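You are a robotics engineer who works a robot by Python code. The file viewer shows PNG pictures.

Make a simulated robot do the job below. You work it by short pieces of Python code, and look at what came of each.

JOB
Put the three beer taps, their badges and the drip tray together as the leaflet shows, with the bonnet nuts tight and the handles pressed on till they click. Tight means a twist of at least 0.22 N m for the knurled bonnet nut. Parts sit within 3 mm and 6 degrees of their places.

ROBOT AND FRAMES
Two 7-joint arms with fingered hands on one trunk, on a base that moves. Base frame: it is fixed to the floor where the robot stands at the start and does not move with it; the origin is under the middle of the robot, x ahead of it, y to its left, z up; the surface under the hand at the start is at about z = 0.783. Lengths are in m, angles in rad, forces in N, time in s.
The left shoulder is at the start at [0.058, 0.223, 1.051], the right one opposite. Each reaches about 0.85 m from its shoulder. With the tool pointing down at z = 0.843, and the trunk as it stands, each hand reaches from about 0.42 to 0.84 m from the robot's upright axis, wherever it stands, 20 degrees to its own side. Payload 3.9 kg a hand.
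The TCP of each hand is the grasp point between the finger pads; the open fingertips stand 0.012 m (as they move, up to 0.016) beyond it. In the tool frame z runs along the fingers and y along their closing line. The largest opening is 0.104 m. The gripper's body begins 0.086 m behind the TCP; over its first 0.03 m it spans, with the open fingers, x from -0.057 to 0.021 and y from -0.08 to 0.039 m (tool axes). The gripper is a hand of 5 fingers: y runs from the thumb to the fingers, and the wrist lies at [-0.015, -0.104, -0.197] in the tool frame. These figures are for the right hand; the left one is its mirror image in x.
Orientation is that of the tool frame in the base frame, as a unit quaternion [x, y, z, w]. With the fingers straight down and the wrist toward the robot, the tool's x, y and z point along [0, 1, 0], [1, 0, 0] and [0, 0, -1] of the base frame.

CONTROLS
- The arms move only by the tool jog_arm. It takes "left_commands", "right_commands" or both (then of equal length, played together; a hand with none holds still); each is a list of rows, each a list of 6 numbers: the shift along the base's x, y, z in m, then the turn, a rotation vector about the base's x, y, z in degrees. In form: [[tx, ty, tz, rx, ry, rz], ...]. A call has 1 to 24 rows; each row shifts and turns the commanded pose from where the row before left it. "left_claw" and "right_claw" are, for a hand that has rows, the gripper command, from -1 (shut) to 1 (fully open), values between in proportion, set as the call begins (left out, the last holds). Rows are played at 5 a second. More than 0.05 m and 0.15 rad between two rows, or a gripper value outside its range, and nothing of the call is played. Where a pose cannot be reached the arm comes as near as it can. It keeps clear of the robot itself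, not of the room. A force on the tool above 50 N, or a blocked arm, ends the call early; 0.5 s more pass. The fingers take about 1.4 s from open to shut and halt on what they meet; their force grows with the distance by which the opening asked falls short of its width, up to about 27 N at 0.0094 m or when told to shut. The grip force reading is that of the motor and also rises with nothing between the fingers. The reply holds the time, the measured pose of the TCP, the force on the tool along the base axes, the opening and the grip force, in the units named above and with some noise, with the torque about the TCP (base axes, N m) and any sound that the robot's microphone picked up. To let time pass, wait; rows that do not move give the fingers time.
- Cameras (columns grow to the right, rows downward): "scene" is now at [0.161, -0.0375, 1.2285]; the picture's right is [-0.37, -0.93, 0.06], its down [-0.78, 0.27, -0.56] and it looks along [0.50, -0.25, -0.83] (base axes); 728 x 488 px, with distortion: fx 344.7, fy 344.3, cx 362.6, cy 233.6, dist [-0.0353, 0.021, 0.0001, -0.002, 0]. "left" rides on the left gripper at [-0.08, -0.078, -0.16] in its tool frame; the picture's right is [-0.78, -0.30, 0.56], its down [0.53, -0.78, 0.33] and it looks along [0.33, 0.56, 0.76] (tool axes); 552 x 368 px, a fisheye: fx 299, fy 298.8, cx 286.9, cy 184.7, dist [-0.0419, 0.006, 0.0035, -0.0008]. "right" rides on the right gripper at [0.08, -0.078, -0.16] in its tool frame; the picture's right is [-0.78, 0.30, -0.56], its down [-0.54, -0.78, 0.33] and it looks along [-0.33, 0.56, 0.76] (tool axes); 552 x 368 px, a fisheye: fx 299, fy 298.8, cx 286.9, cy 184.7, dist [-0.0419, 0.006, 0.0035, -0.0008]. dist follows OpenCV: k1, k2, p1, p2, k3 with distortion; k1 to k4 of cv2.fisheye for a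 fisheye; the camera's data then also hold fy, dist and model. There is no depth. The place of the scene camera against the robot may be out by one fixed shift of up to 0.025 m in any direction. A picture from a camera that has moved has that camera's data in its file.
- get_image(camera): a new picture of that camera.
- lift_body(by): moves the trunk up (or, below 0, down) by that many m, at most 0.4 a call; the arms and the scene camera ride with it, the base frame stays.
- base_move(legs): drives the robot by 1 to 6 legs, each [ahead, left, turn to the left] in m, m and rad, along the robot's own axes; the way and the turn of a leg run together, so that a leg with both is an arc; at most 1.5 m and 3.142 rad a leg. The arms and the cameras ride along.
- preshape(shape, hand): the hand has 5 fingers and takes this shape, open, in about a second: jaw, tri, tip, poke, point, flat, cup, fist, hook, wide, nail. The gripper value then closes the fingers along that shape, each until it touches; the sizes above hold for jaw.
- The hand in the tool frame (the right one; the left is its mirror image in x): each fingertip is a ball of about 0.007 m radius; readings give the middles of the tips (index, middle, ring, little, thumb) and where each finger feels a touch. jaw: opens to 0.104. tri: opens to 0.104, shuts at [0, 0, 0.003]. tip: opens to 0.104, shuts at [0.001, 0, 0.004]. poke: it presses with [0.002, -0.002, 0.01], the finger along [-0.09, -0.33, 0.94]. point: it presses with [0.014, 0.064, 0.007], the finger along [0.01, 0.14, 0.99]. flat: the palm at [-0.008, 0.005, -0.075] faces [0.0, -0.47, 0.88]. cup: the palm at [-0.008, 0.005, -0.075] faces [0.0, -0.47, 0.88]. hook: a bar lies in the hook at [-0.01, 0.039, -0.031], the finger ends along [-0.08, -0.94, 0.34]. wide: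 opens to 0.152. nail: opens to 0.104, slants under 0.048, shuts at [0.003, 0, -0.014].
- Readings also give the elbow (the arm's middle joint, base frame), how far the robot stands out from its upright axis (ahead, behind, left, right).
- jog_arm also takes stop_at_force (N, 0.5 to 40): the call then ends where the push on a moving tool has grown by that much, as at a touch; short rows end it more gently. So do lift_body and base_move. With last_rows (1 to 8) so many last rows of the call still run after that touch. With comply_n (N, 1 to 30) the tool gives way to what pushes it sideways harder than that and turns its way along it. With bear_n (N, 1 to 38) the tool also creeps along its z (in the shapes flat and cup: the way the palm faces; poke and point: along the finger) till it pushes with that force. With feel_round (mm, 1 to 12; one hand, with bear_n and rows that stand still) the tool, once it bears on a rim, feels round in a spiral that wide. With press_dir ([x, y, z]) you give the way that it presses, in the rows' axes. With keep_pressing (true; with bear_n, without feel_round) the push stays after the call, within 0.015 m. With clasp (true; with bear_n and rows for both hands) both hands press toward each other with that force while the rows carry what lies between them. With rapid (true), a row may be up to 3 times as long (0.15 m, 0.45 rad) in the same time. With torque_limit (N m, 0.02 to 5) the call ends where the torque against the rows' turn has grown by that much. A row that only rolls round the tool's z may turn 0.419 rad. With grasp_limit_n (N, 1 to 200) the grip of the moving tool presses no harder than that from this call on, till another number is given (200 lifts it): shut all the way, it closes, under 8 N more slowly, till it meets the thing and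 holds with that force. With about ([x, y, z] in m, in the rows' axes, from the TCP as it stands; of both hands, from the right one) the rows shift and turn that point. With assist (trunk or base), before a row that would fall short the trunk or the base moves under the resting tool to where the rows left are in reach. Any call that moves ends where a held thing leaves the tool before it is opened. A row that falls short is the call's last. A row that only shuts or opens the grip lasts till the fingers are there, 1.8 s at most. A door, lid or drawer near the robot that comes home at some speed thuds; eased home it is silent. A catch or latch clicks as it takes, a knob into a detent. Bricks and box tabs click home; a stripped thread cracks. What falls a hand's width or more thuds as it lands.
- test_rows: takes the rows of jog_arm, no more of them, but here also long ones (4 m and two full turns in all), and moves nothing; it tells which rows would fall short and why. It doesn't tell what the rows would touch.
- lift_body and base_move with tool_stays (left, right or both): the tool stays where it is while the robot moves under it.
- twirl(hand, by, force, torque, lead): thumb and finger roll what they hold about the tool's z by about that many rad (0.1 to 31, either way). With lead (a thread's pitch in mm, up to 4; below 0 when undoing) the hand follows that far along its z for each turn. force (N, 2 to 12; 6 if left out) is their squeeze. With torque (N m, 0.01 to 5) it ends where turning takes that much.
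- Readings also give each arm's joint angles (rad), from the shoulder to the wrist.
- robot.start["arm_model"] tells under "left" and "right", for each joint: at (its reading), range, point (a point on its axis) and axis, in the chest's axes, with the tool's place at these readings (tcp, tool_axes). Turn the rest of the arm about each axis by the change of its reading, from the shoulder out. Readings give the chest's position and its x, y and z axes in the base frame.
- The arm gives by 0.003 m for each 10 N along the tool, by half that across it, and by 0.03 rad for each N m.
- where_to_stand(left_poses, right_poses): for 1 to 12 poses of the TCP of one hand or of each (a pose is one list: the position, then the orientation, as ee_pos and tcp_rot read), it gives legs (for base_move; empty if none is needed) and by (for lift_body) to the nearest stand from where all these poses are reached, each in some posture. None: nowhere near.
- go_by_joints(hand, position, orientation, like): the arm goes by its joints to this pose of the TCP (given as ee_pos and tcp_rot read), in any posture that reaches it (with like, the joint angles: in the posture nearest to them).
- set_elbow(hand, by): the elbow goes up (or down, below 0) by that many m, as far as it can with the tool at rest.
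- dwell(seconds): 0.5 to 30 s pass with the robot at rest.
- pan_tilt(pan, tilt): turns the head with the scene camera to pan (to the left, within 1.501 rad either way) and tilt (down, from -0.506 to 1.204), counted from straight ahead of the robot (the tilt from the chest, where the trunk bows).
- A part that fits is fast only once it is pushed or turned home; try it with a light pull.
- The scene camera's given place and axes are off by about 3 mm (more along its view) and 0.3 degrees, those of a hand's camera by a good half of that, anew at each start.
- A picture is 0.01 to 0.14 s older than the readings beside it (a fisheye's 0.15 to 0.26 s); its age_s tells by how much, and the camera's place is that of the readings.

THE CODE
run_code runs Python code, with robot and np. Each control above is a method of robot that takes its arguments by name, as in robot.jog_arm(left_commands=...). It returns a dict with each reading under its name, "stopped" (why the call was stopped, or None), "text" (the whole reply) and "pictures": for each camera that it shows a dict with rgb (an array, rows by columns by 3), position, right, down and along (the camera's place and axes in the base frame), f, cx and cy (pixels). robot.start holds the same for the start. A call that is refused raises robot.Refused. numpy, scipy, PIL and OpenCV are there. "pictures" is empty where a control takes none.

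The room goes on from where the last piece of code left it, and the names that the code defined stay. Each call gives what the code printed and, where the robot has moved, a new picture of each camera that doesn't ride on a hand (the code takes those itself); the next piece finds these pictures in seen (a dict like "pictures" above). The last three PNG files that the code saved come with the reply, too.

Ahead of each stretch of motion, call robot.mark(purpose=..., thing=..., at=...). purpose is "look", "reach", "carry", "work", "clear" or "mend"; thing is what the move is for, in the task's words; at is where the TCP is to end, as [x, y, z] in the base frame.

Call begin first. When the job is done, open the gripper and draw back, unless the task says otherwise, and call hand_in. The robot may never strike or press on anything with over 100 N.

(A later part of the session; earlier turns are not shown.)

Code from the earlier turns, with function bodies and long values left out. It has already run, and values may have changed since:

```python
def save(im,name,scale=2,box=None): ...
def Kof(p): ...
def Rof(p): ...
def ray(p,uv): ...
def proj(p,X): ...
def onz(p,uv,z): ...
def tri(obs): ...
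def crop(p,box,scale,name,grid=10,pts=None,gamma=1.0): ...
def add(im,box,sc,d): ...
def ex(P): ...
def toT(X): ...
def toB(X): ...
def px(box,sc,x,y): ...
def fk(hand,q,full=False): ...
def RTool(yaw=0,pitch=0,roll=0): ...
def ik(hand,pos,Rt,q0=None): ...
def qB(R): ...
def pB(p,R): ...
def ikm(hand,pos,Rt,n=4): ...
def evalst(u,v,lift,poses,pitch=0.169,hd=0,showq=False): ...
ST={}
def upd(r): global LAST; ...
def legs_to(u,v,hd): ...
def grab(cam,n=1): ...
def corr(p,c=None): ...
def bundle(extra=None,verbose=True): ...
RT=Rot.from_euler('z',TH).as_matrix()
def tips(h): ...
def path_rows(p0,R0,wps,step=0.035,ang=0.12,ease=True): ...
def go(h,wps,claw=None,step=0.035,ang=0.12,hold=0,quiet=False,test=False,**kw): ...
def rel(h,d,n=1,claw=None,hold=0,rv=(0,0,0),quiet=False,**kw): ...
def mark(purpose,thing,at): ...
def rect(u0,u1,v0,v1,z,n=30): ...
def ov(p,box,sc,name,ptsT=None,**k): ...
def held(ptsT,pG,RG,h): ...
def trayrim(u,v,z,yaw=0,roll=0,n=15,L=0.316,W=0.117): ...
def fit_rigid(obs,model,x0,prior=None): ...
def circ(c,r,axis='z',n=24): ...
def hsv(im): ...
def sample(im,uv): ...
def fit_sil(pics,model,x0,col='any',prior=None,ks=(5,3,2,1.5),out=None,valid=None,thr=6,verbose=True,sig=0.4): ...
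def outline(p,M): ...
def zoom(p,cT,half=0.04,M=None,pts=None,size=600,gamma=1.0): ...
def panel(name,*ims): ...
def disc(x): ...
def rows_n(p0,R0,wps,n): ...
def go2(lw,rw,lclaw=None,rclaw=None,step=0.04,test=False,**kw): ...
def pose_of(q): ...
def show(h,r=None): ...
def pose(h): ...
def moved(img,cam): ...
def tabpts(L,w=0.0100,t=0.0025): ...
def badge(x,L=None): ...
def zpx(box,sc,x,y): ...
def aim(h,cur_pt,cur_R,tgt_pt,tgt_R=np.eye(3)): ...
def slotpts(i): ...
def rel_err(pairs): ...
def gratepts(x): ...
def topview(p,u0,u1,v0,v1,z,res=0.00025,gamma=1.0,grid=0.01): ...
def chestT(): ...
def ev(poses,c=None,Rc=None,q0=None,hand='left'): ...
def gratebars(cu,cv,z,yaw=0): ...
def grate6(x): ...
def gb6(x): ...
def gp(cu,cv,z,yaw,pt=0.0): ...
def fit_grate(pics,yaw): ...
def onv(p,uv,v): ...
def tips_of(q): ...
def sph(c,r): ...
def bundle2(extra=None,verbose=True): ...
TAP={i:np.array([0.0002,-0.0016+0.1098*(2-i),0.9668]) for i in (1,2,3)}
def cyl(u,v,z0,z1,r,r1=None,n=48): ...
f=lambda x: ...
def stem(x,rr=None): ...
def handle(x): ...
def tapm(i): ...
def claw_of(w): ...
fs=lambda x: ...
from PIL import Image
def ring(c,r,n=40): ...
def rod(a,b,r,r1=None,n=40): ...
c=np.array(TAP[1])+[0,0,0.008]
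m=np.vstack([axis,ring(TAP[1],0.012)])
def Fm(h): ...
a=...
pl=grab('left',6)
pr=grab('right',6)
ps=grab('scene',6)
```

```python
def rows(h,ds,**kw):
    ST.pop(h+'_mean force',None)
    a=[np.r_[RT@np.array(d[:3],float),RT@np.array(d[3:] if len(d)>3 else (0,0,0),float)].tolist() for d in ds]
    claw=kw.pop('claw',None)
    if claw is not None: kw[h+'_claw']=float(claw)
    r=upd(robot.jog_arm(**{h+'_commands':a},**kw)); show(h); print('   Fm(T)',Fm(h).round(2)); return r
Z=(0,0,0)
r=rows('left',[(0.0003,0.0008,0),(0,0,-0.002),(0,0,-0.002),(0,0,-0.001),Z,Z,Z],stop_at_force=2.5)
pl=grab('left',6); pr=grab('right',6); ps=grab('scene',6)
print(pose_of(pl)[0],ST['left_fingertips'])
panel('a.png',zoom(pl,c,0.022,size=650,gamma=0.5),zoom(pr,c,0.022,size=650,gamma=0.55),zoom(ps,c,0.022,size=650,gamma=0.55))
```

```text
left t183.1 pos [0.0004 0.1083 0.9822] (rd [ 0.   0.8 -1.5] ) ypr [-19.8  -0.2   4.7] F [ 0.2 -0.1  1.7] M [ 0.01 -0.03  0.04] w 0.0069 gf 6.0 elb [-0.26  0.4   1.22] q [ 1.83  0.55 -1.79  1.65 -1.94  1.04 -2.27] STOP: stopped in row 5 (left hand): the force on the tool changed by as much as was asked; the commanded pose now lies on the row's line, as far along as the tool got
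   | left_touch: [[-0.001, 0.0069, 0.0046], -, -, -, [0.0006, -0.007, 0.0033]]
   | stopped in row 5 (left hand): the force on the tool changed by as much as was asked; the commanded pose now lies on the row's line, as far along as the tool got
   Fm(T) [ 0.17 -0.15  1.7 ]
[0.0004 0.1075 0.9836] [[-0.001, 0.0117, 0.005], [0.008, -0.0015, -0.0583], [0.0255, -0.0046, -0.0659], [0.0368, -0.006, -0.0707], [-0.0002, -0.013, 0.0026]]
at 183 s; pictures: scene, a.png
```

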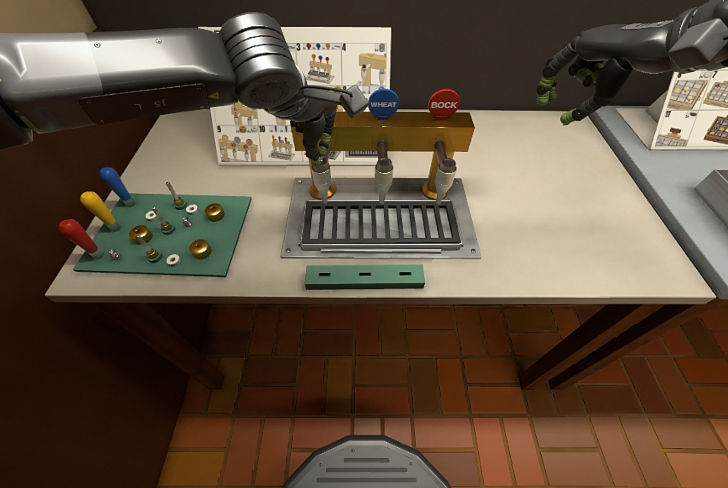

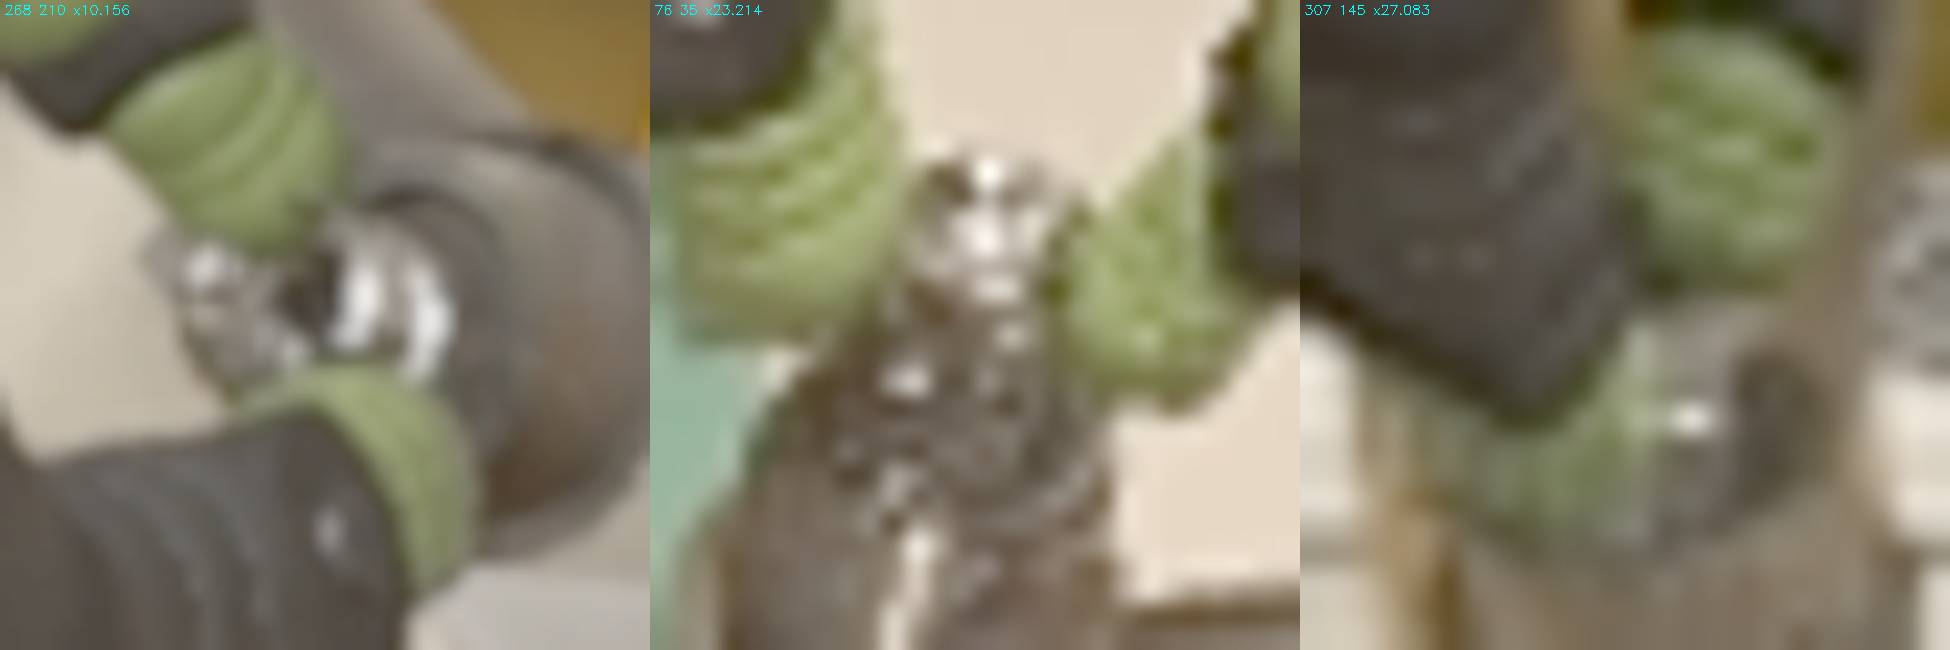

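```python
r=rows('left',[(0,0,0.0025),(0.0003,0.0023,0),Z],)
r=rows('left',[(0,0,-0.002),(0,0,-0.002),(0,0,-0.002),Z,Z,Z],stop_at_force=2.5)
pl=grab('left',6); pr=grab('right',6); ps=grab('scene',6)
print(pose_of(pl)[0],ST['left_fingertips'])
panel('a.png',zoom(pl,c,0.022,size=650,gamma=0.6),zoom(pr,c,0.022,size=650,gamma=0.6),zoom(ps,c,0.022,size=650,gamma=0.6))
```

```text
left t184.1 pos [0.0015 0.1108 0.9831] (rd [-0.6 -0.3 -1. ] ) ypr [-20.   -0.3   4.8] F [ 0.8 -0.4  0.3] M [0.01 0.   0.03] w 0.008 gf 6.2 elb [-0.26  0.4   1.21] q [ 1.83  0.55 -1.79  1.65 -1.93  1.04 -2.28] 
   | left_touch: [[-0.0007, 0.0066, 0.0041], -, -, -, [-0.0012, -0.0072, 0.0027]]
   Fm(T) [ 0.83 -0.41  0.3 ]
left t185.4 pos [0.0004 0.1105 0.9823] (rd [-0.5 -0.1 -0.5] ) ypr [-19.9  -0.3   4.7] F [ 0.5 -1.   1.5] M [-0.02  0.    0.01] w 0.0087 gf 6.0 elb [-0.26  0.4   1.22] q [ 1.83  0.55 -1.79  1.65 -1.94  1.04 -2.27] STOP: stopped in row 4 (left hand): the force on the tool changed by as much as was asked; the commanded pose now lies on the row's line, as far along as the tool got
   | left_touch: [[-0.0015, 0.0068, 0.0033], -, -, -, [-0.0013, -0.0068, 0.0033]]
   | stopped in row 4 (left hand): the force on the tool changed by as much as was asked; the commanded pose now lies on the row's line, as far along as the tool got
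   Fm(T) [ 0.52 -0.97  1.5 ]
[0.0009 0.1107 0.9828] [[-0.0005, 0.0113, 0.0056], [0.008, -0.0015, -0.0583], [0.0255, -0.0046, -0.0659], [0.0368, -0.006, -0.0707], [-0.0027, -0.0133, 0.0027]]
at 185 s; pictures: scene, a.png
```

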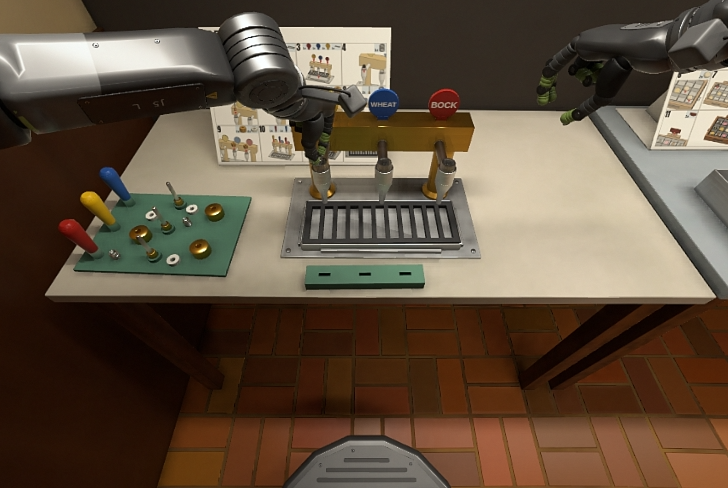

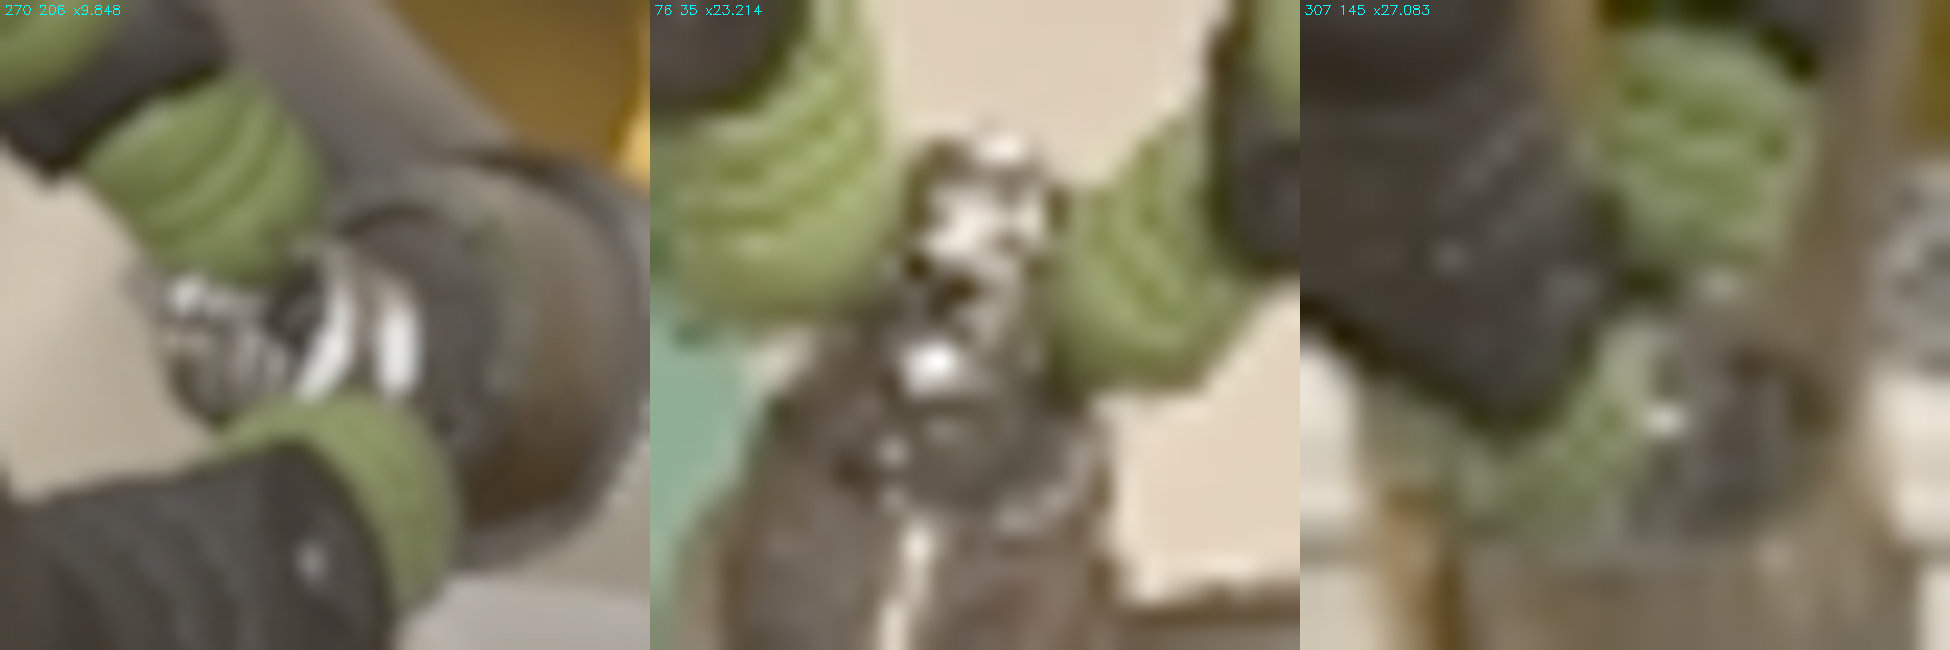

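```python
mark('mend','spring',pose('left')[0]+[0,0,0.007])
pl0,pr0,ps0=pl,pr,ps
r=rows('left',[(0,0,0.004),(0,0,0.004),Z,Z])
pl=grab('left',8); pr=grab('right',8); ps=grab('scene',8)
print(pose_of(pl)[0],ST['left_fingertips'])
c=TAP[1]+[0,0,0.011]
panel('a.png',zoom(pl,c,0.024,size=650,gamma=0.6),zoom(pr,c,0.024,size=650,gamma=0.7),zoom(ps,c,0.024,size=650,gamma=0.6))
panel('b.png',zoom(pr,TAP[3],0.02,size=650,gamma=0.6,pts=np.vstack([ring(TAP[3],0.009),ring(TAP[3],0.012)])),zoom(pr,TAP[2],0.02,size=650,gamma=0.6,pts=np.vstack([ring(TAP[2],0.009),ring(TAP[2],0.012)])),zoom(pl,TAP[2],0.02,size=650,gamma=0.6,pts=np.vstack([ring(TAP[2],0.009),ring(TAP[2],0.012)])))
```

```text
left t186.2 pos [0.0008 0.1095 0.9885] (rd [-0.2  0.1 -0.5] ) ypr [-19.9  -0.4   4.7] F [ 0.   0.7 -0.9] M [ 0.03 -0.01  0.01] w 0.0088 gf 6.3 elb [-0.26  0.4   1.22] q [ 1.84  0.55 -1.78  1.65 -1.92  1.06 -2.28] 
   | left_mean force: [-0.22, -0.32, 0.03]
   | left_touch: [[-0.001, 0.0058, 0.0042], -, -, -, [-0.0009, -0.0088, 0.0035]]
   Fm(T) [-0.08 -0.38  0.03]
[0.0011 0.1093 0.9891] [[-0.0008, 0.0104, 0.0039], [0.008, -0.0015, -0.0583], [0.0255, -0.0046, -0.0659], [0.0368, -0.006, -0.0707], [-0.0009, -0.0144, 0.0038]]
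at 186 s; pictures: scene, a.png, b.png
```

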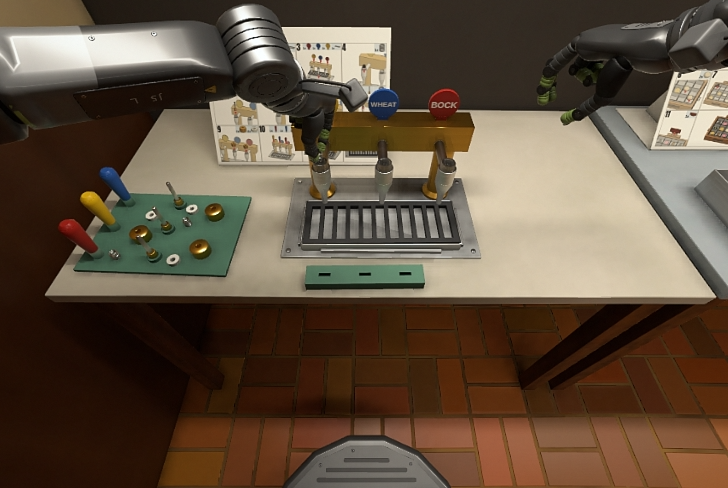

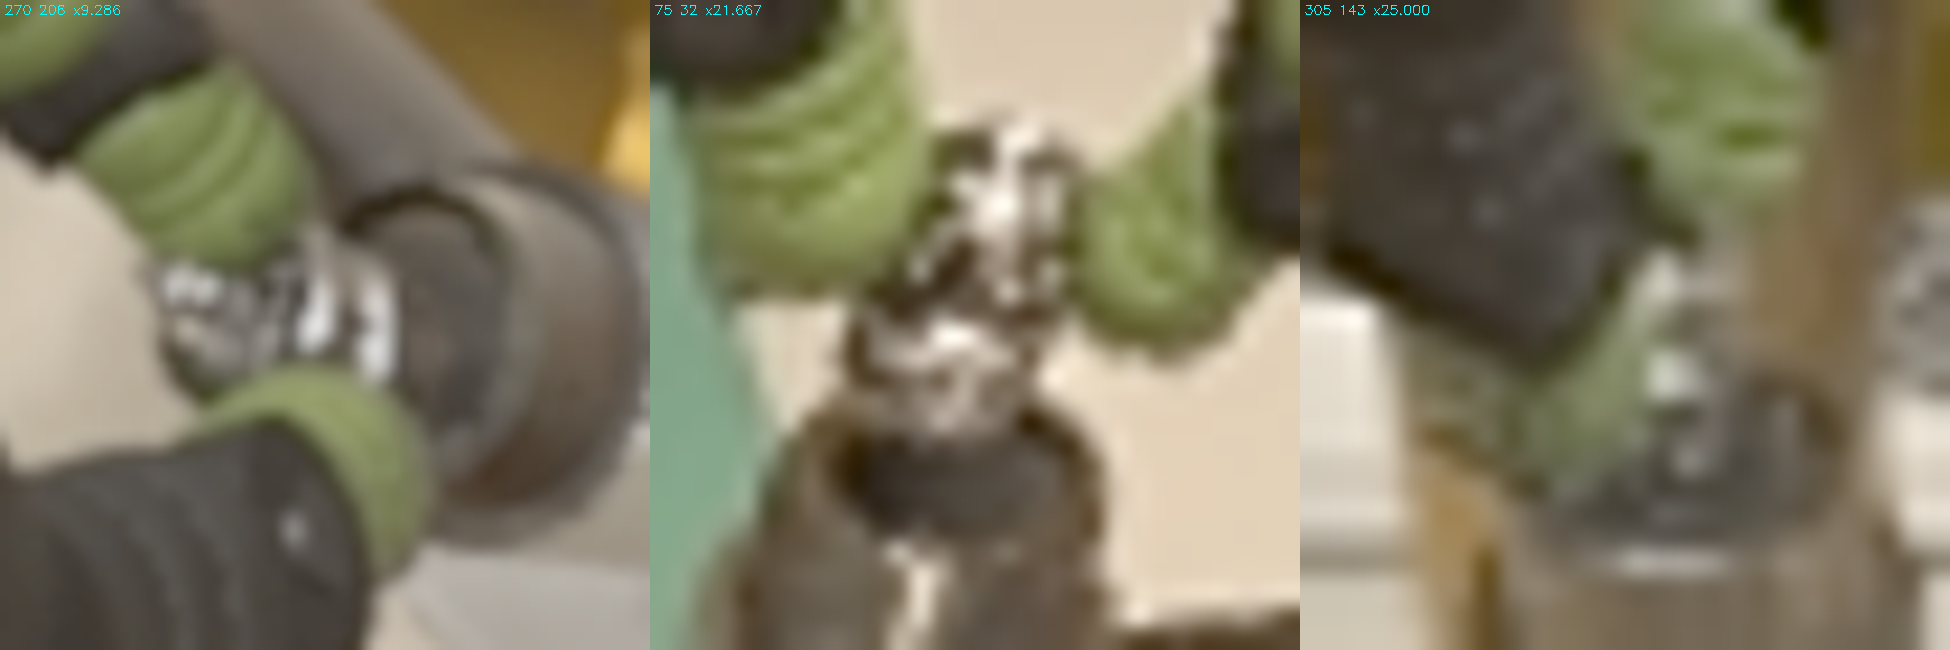

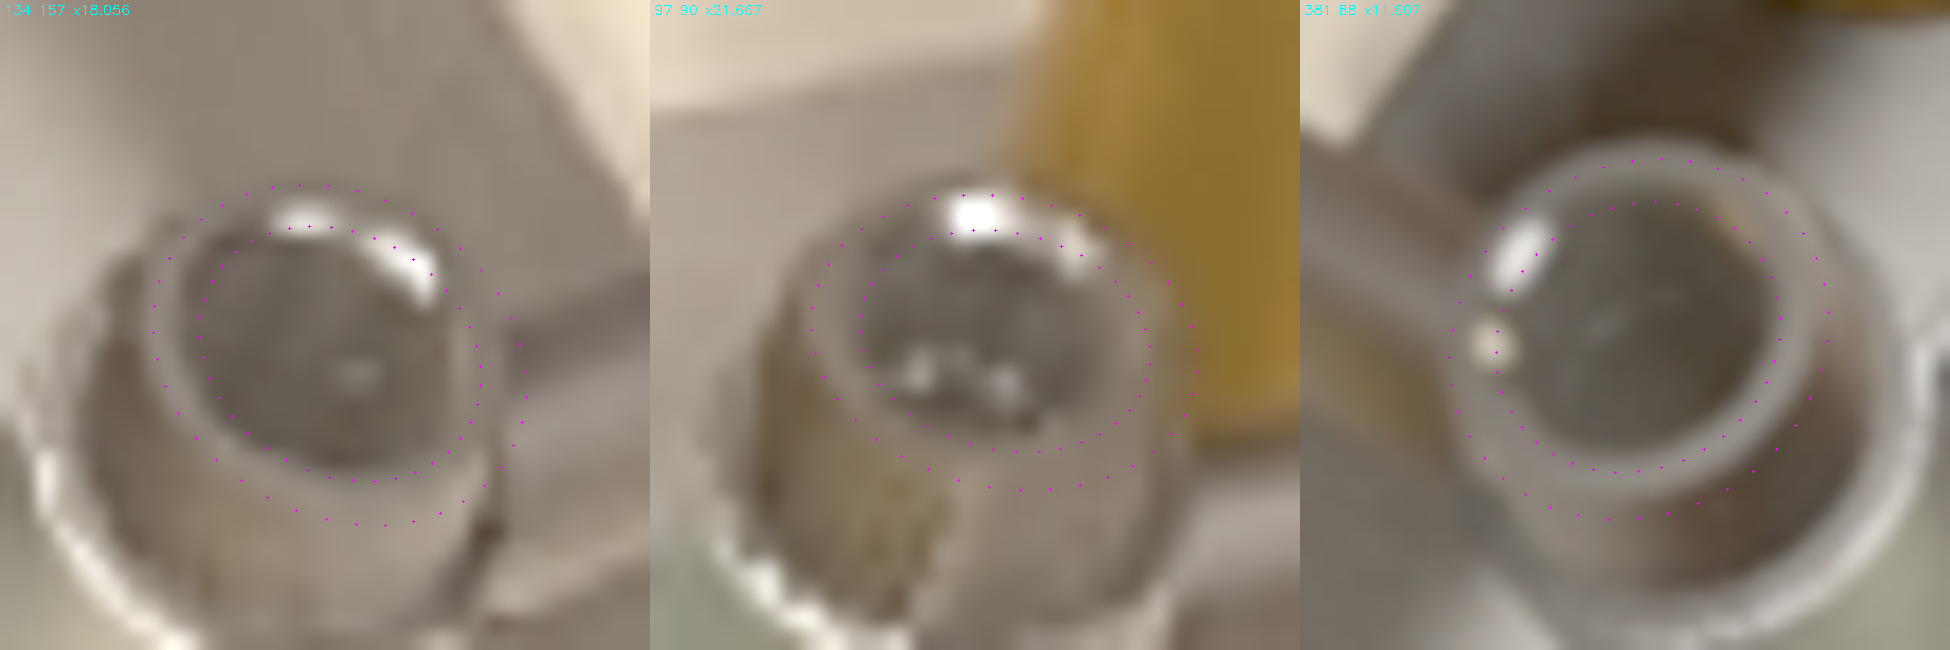

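```python
def tapmodel(t): return [cyl(t[0],t[1],t[2]-0.0135,t[2],0.012),cyl(t[0],t[1],t[2]-0.04,t[2]-0.0135,0.016)]
p,R=pose_of(pl); tp=tips_of(pl)
sc_=p+R@np.array([-0.001,-0.0015,0.0039])
M=tapmodel(TAP[1])+[sph(tp[0],0.0062),sph(tp[4],0.007)]
pts=np.vstack([ring(TAP[1],0.009),ring(TAP[1],0.012),ring(TAP[1]-[0,0,0.0135],0.016),ring(np.r_[sc_[:2],p[2]-0.0174],0.007),ring(np.r_[sc_[:2],p[2]+0.0006],0.007)])
print(sc_,toT(corr(pr)['position']),toT(corr(pl)['position']),toT(corr(ps)['position']))
c=TAP[1]+[0,0,0.0]
panel('a.png',zoom(pr,c,0.04,size=950,gamma=0.7,M=M,pts=pts),zoom(ps,c,0.04,size=950,gamma=0.6,M=M,pts=pts))
panel('b.png',zoom(pl,c,0.04,size=950,gamma=0.7,M=M,pts=pts))
```

```text
[-0.0006  0.1092  0.9851] [-0.1602 -0.233   1.2217] [-0.1009  0.0483  1.1406] [-0.458   0.0351  1.3532]
at 186 s; pictures: a.png, b.png
```

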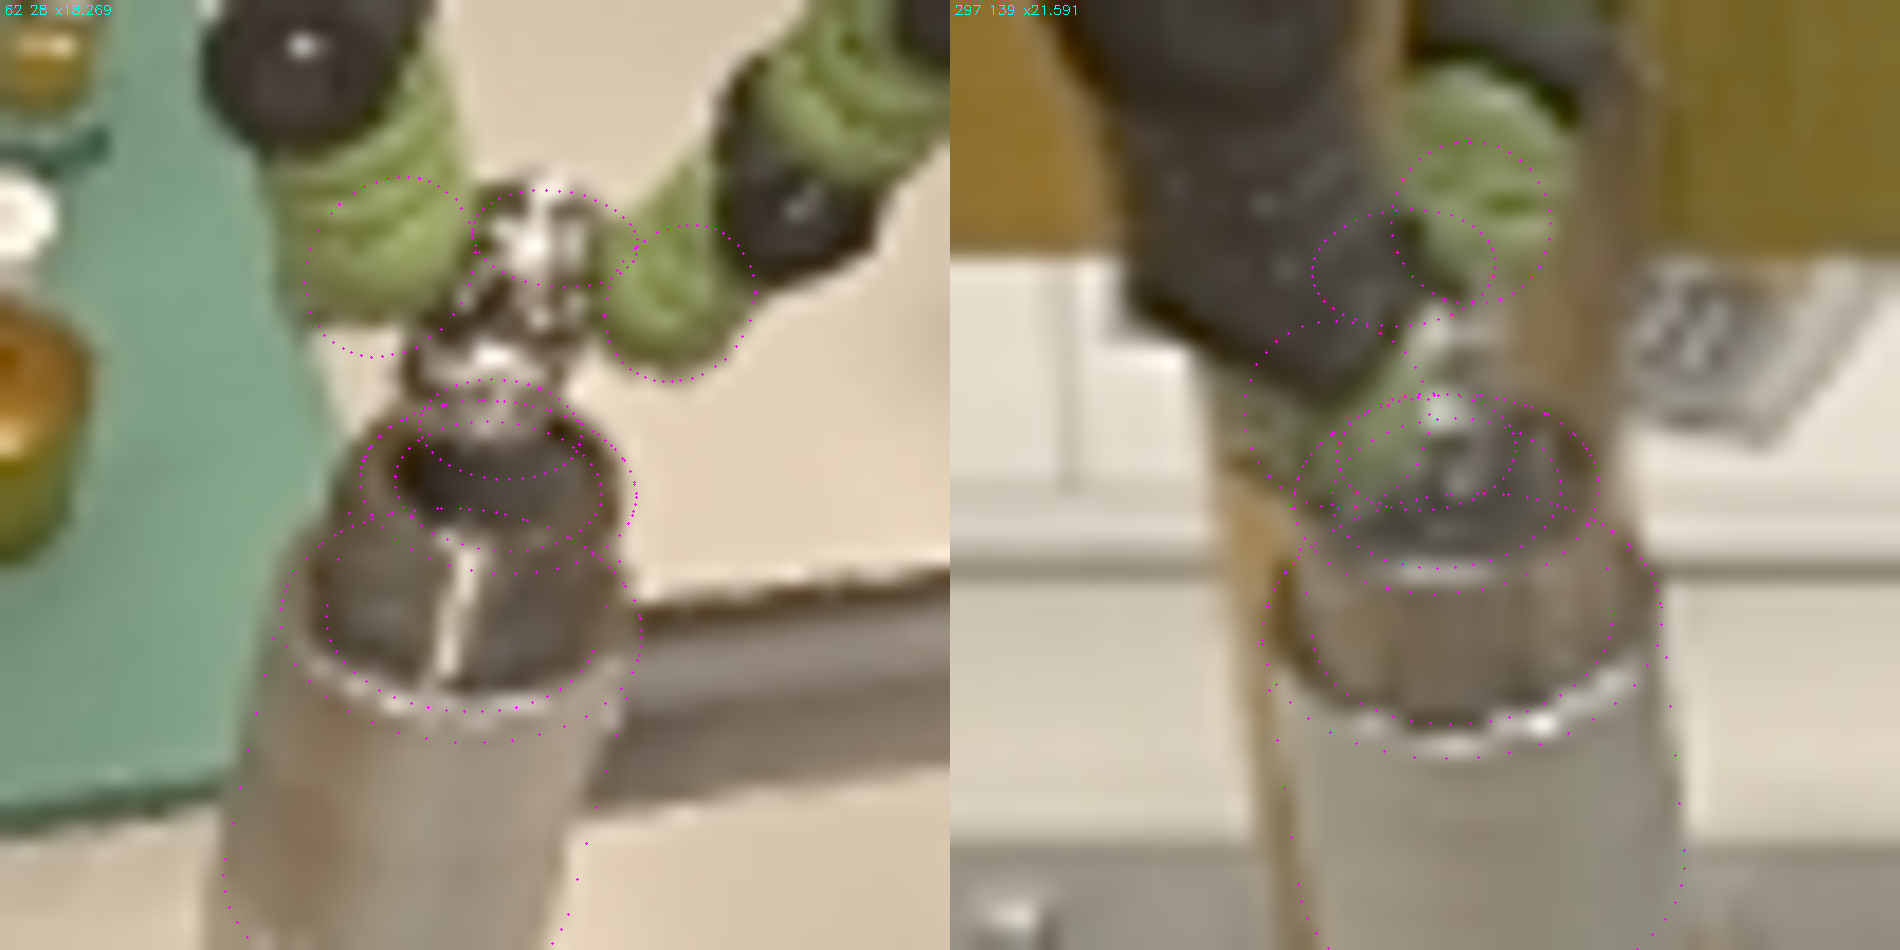

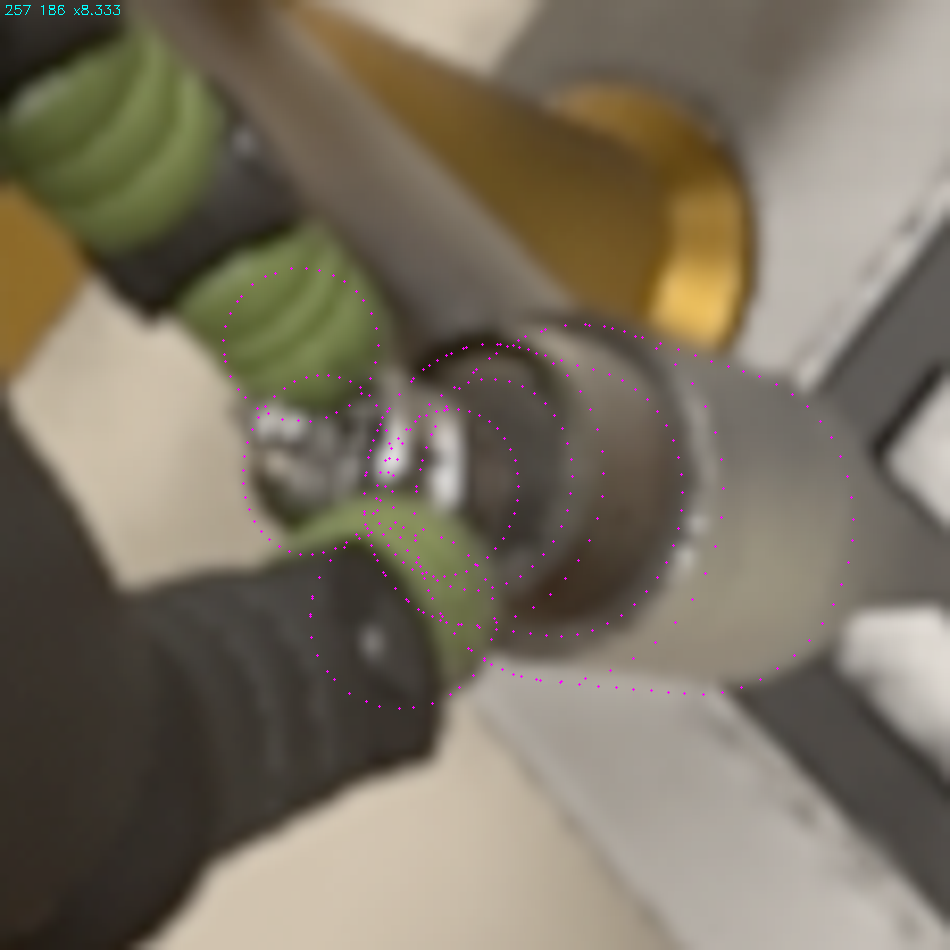

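```python
mark('carry','spring',[0.0015,0.1095,0.979])
r=rows('left',[(0.001,0,-0.004)]+[Z]*12,bear_n=3,press_dir=[0,0,-1])
pl=grab('left',6); pr=grab('right',6); ps=grab('scene',6)
print(pose_of(pl)[0],ST['left_fingertips'])
c=TAP[1]+[0,0,0.008]
panel('a.png',zoom(pl,c,0.024,size=650,gamma=0.6),zoom(pr,c,0.024,size=650,gamma=0.7),zoom(ps,c,0.024,size=650,gamma=0.6))
```

```text
left t189.1 pos [0.0016 0.1092 0.9803] (rd [-0.9  0.3  0.3] ) ypr [-19.9  -0.3   4.7] F [-0.6 -0.9  1.7] M [-0.02  0.02  0.02] w 0.0093 gf 5.9 elb [-0.26  0.4   1.21] q [ 1.83  0.55 -1.79  1.64 -1.94  1.04 -2.27] 
   | left_mean force: [-0.31, -0.9, 2.24]
   | left_touch: [[-0.001, 0.0057, 0.0033], -, -, -, [-0.0009, -0.0089, 0.0028]]
   Fm(T) [ 0.07 -0.95  2.24]
[0.0025 0.1089 0.98  ] [[-0.0008, 0.0104, 0.0039], [0.008, -0.0015, -0.0583], [0.0255, -0.0046, -0.0659], [0.0368, -0.006, -0.0707], [-0.0009, -0.0144, 0.0038]]
at 189 s; pictures: scene, a.png
```

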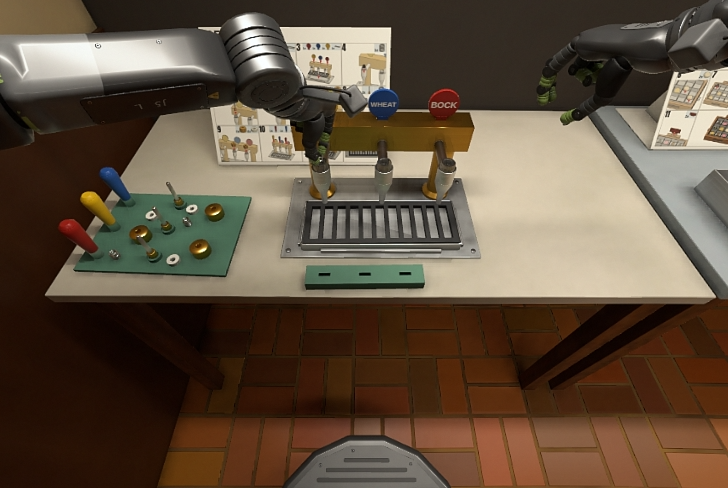

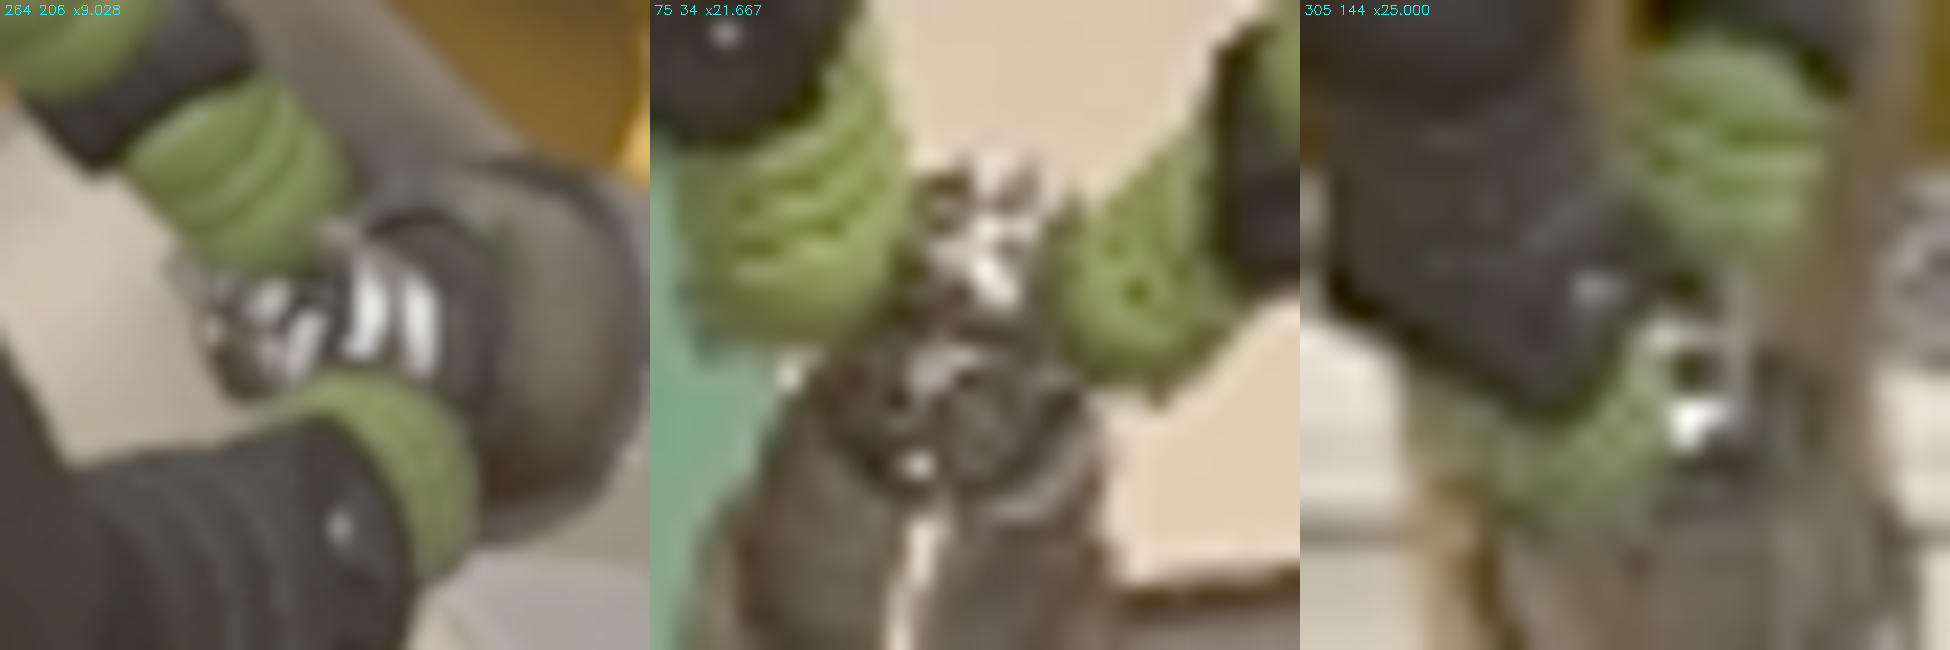

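```python
mark('clear','spring',pose('left')[0])
r=rows('left',[Z,Z,Z,Z],claw=claw_of(0.019))
print(r['text'][-300:] if 'sound' in r['text'] else 'no sound')
pl=grab('left',6); pr=grab('right',6); ps=grab('scene',6)
print(pose_of(pl)[0],ST['left_fingertips'])
panel('a.png',zoom(pl,c,0.024,size=650,gamma=0.6),zoom(pr,c,0.024,size=650,gamma=0.7),zoom(ps,c,0.024,size=650,gamma=0.6))
```

```text
left t191.1 pos [0.0019 0.1087 0.9787] (rd [-1.1  0.4 -0.9] ) ypr [-20.   -0.3   4.7] F [-0.1  0.2  0.3] M [-0.03 -0.   -0.01] w 0.0191 gf 0.0 elb [-0.26  0.4   1.21] q [ 1.83  0.55 -1.79  1.64 -1.94  1.04 -2.27] 
   | left_mean force: [-0.26, -0.46, 0.53]
   Fm(T) [-0.06 -0.52  0.53]
no sound
[0.003  0.1083 0.9797] [[0.0007, 0.0167, 0.0041], [0.0094, -0.0039, -0.0491], [0.0253, -0.0067, -0.0555], [0.0365, -0.0073, -0.0623], [0.0005, -0.0182, 0.0036]]
at 191 s; pictures: scene, a.png
```

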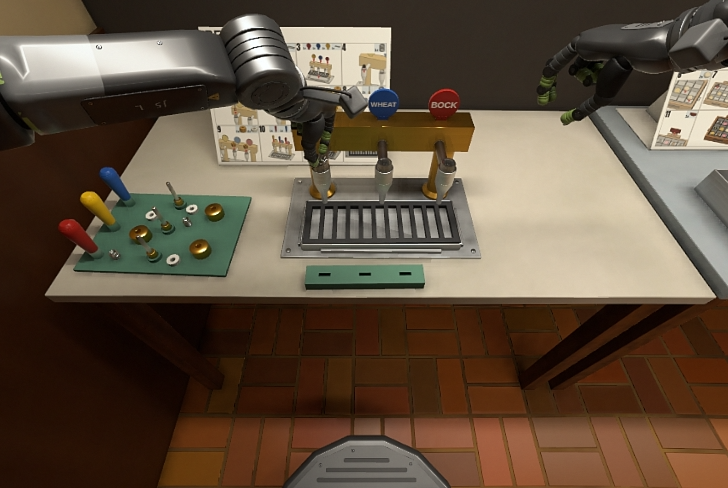

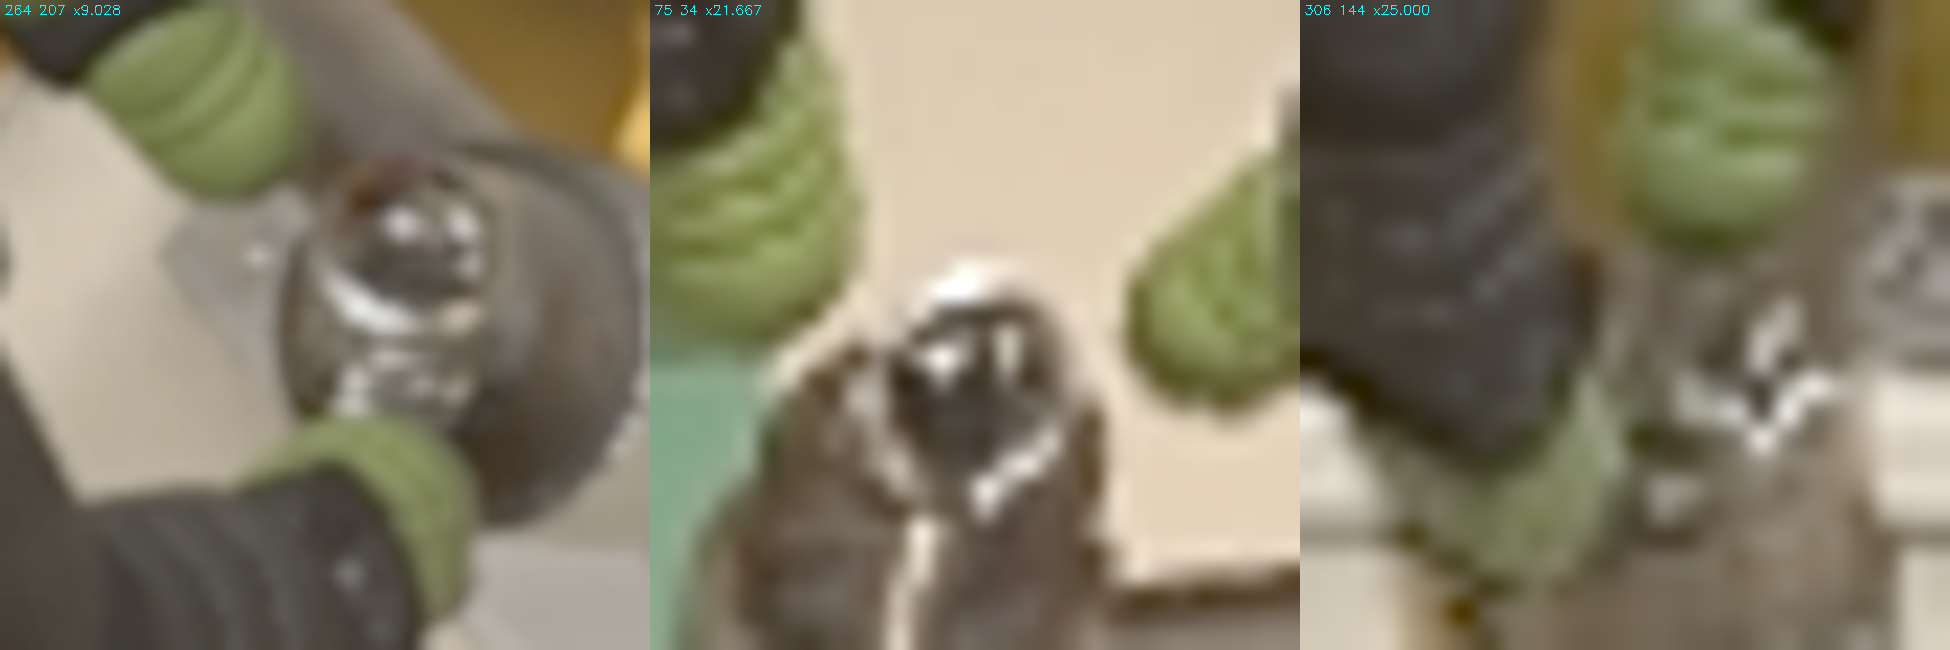

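```python
pl=grab('left',10); pr=grab('right',10); ps=grab('scene',10)
c=TAP[1]+[0,0,0.004]
def spring_pts(x,L=0.018,r=0.007):
    cu,cv,cz,th,ph=x; d=np.array([np.sin(th)*np.cos(ph),np.sin(th)*np.sin(ph),np.cos(th)]); cc=TAP[1]+[cu,cv,cz]
    return rod(cc-d*L/2,cc+d*L/2,r)
x=[0,-0.0011,0.0028,np.radians(48),np.radians(-90)]
m=np.vstack([spring_pts(x),ring(TAP[1],0.012)])
A=[zoom(pl,c,0.02,size=650,gamma=0.6),zoom(pr,c,0.02,size=650,gamma=0.7),zoom(ps,c,0.02,size=650,gamma=0.6)]
B=[zoom(pl,c,0.02,size=650,gamma=0.6,pts=m),zoom(pr,c,0.02,size=650,gamma=0.7,pts=m),zoom(ps,c,0.02,size=650,gamma=0.6,pts=m)]
Image.fromarray(np.vstack([np.hstack(A),np.hstack(B)])).save('a.png')
```

```text
at 191 s; pictures: a.png
```

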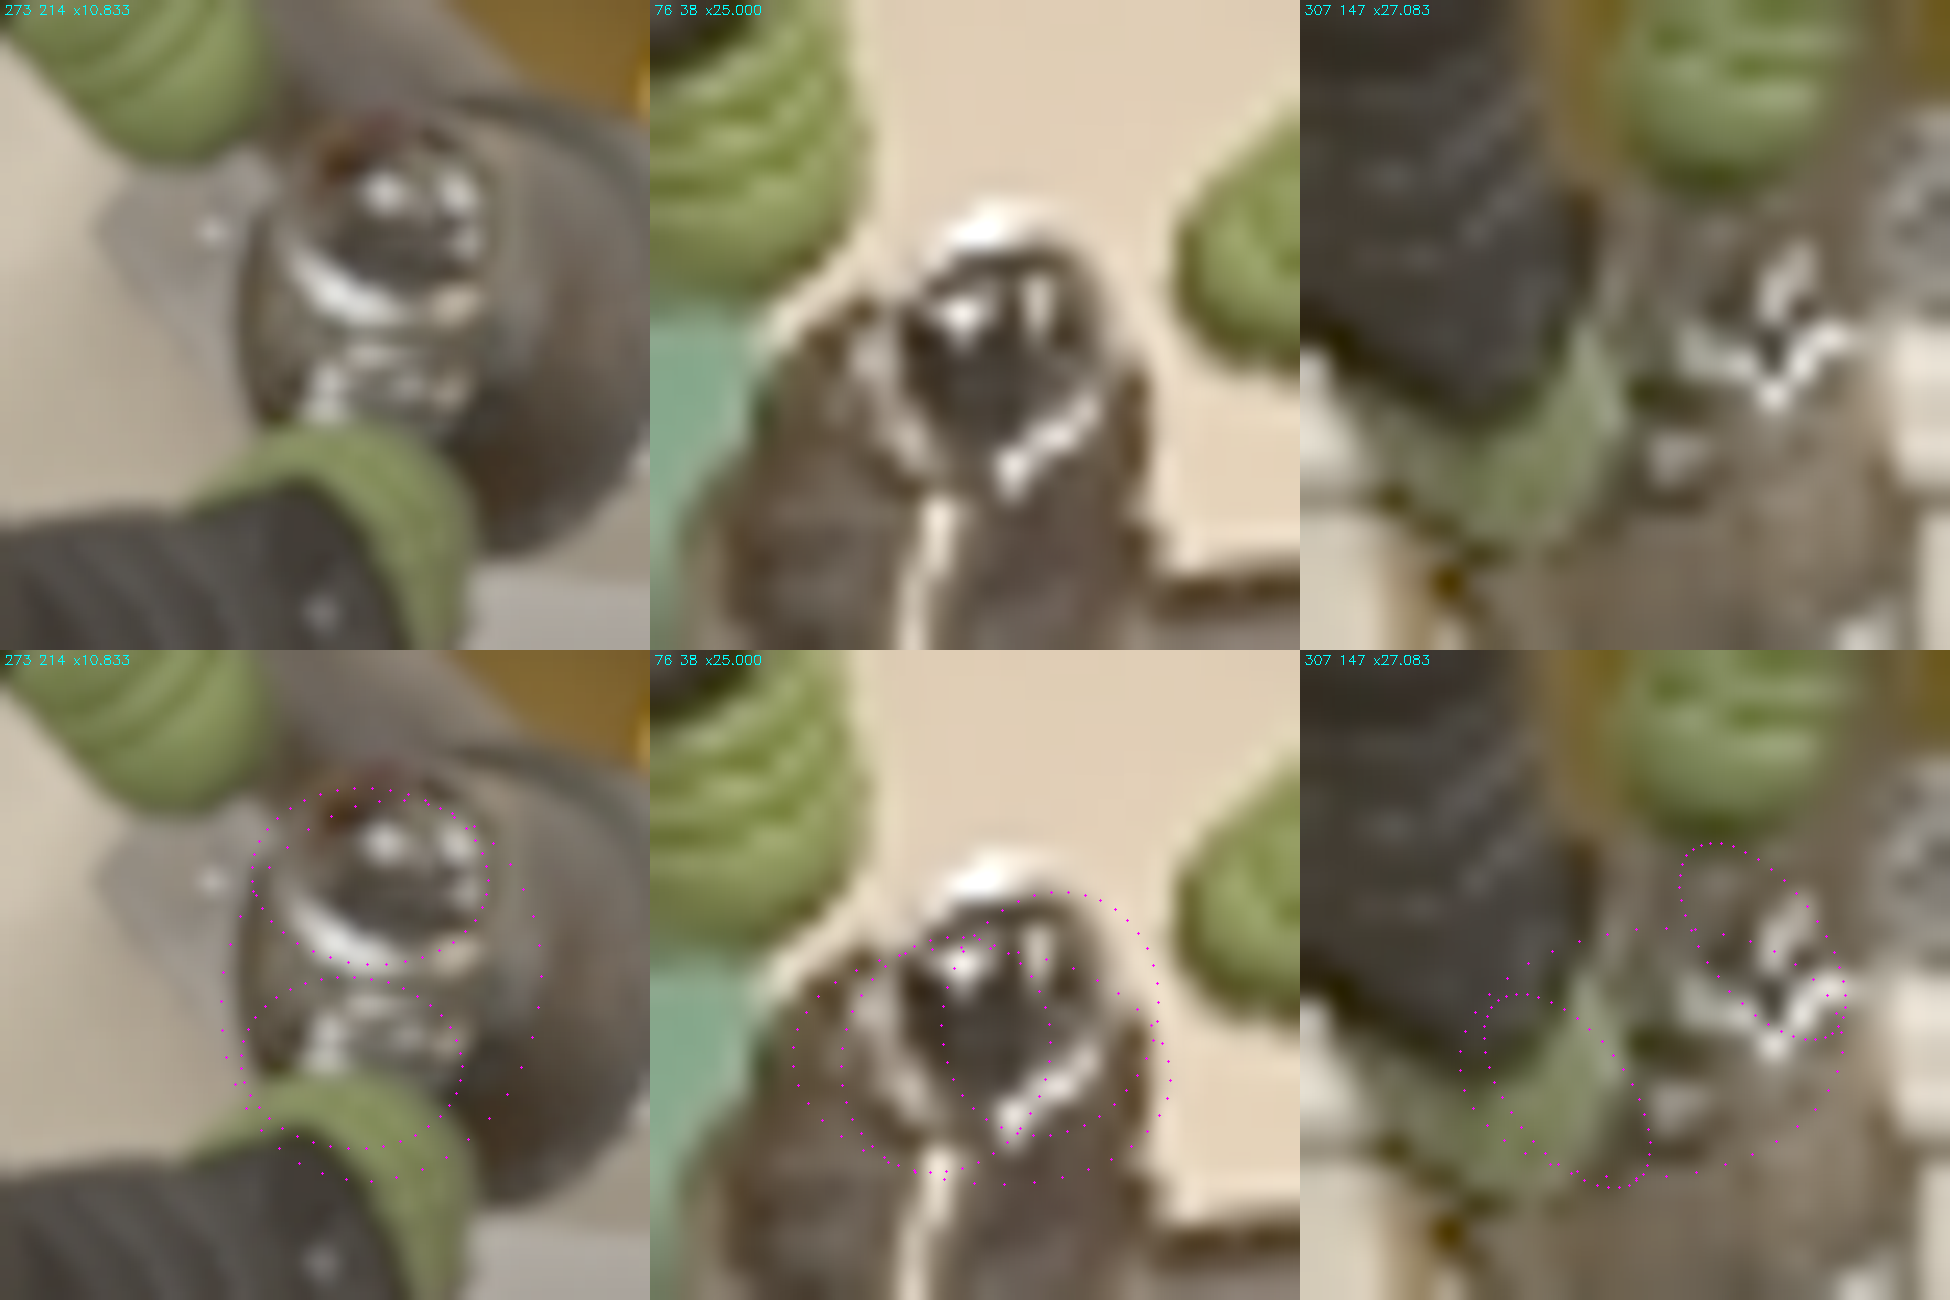

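```python
mark('mend','spring',[0.0008,0.1035,0.978])
r=rows('left',[(-0.0008,-0.0025,-0.0005,0,0,5),(-0.0008,-0.0025,-0.0005,0,0,5),Z,Z],stop_at_force=3)
pl=grab('left',6); pr=grab('right',6); ps=grab('scene',6)
print(pose_of(pl)[0],ST['left_fingertips'])
x=[-0.0002,-0.0011,0.0028,np.radians(47),np.radians(-100)]
tp=tips_of(pl); mid=(tp[0]+tp[4])/2; print((tp[[0,4]]-TAP[1]).round(4),(mid-TAP[1]).round(4))
m=np.vstack([spring_pts(x),np.linspace(tp[0],tp[4],15)])
M=[sph(tp[0],0.0062),sph(tp[4],0.007)]
panel('a.png',zoom(pl,c,0.028,size=650,gamma=0.6,pts=m,M=M),zoom(pr,c,0.028,size=650,gamma=0.7,pts=m,M=M),zoom(ps,c,0.028,size=650,gamma=0.6,pts=m,M=M))
```

```text
left t192.0 pos [-0.0003  0.1058  0.9777] (rd [ 0.1  0.5 -0.3] ) ypr [-9.8 -0.4  4.8] F [-0.3 -0.1  0.6] M [ 0.   -0.01  0.  ] w 0.0191 gf 0.0 elb [-0.26  0.38  1.22] q [ 1.83  0.5  -1.8   1.65 -2.    1.15 -2.05] 
   | left_mean force: [-0.14, -0.17, -0.35]
   Fm(T) [-0.06 -0.21 -0.35]
[-0.0003  0.1053  0.9779] [[0.0007, 0.0167, 0.0041], [0.0096, -0.004, -0.0469], [0.0255, -0.0067, -0.0556], [0.0359, -0.0077, -0.0619], [0.0005, -0.0182, 0.0036]]
[[ 0.0161 -0.0047  0.007 ]
 [-0.0184  0.001   0.0077]] [-0.0011 -0.0019  0.0073]
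at 192 s; pictures: scene, a.png
```

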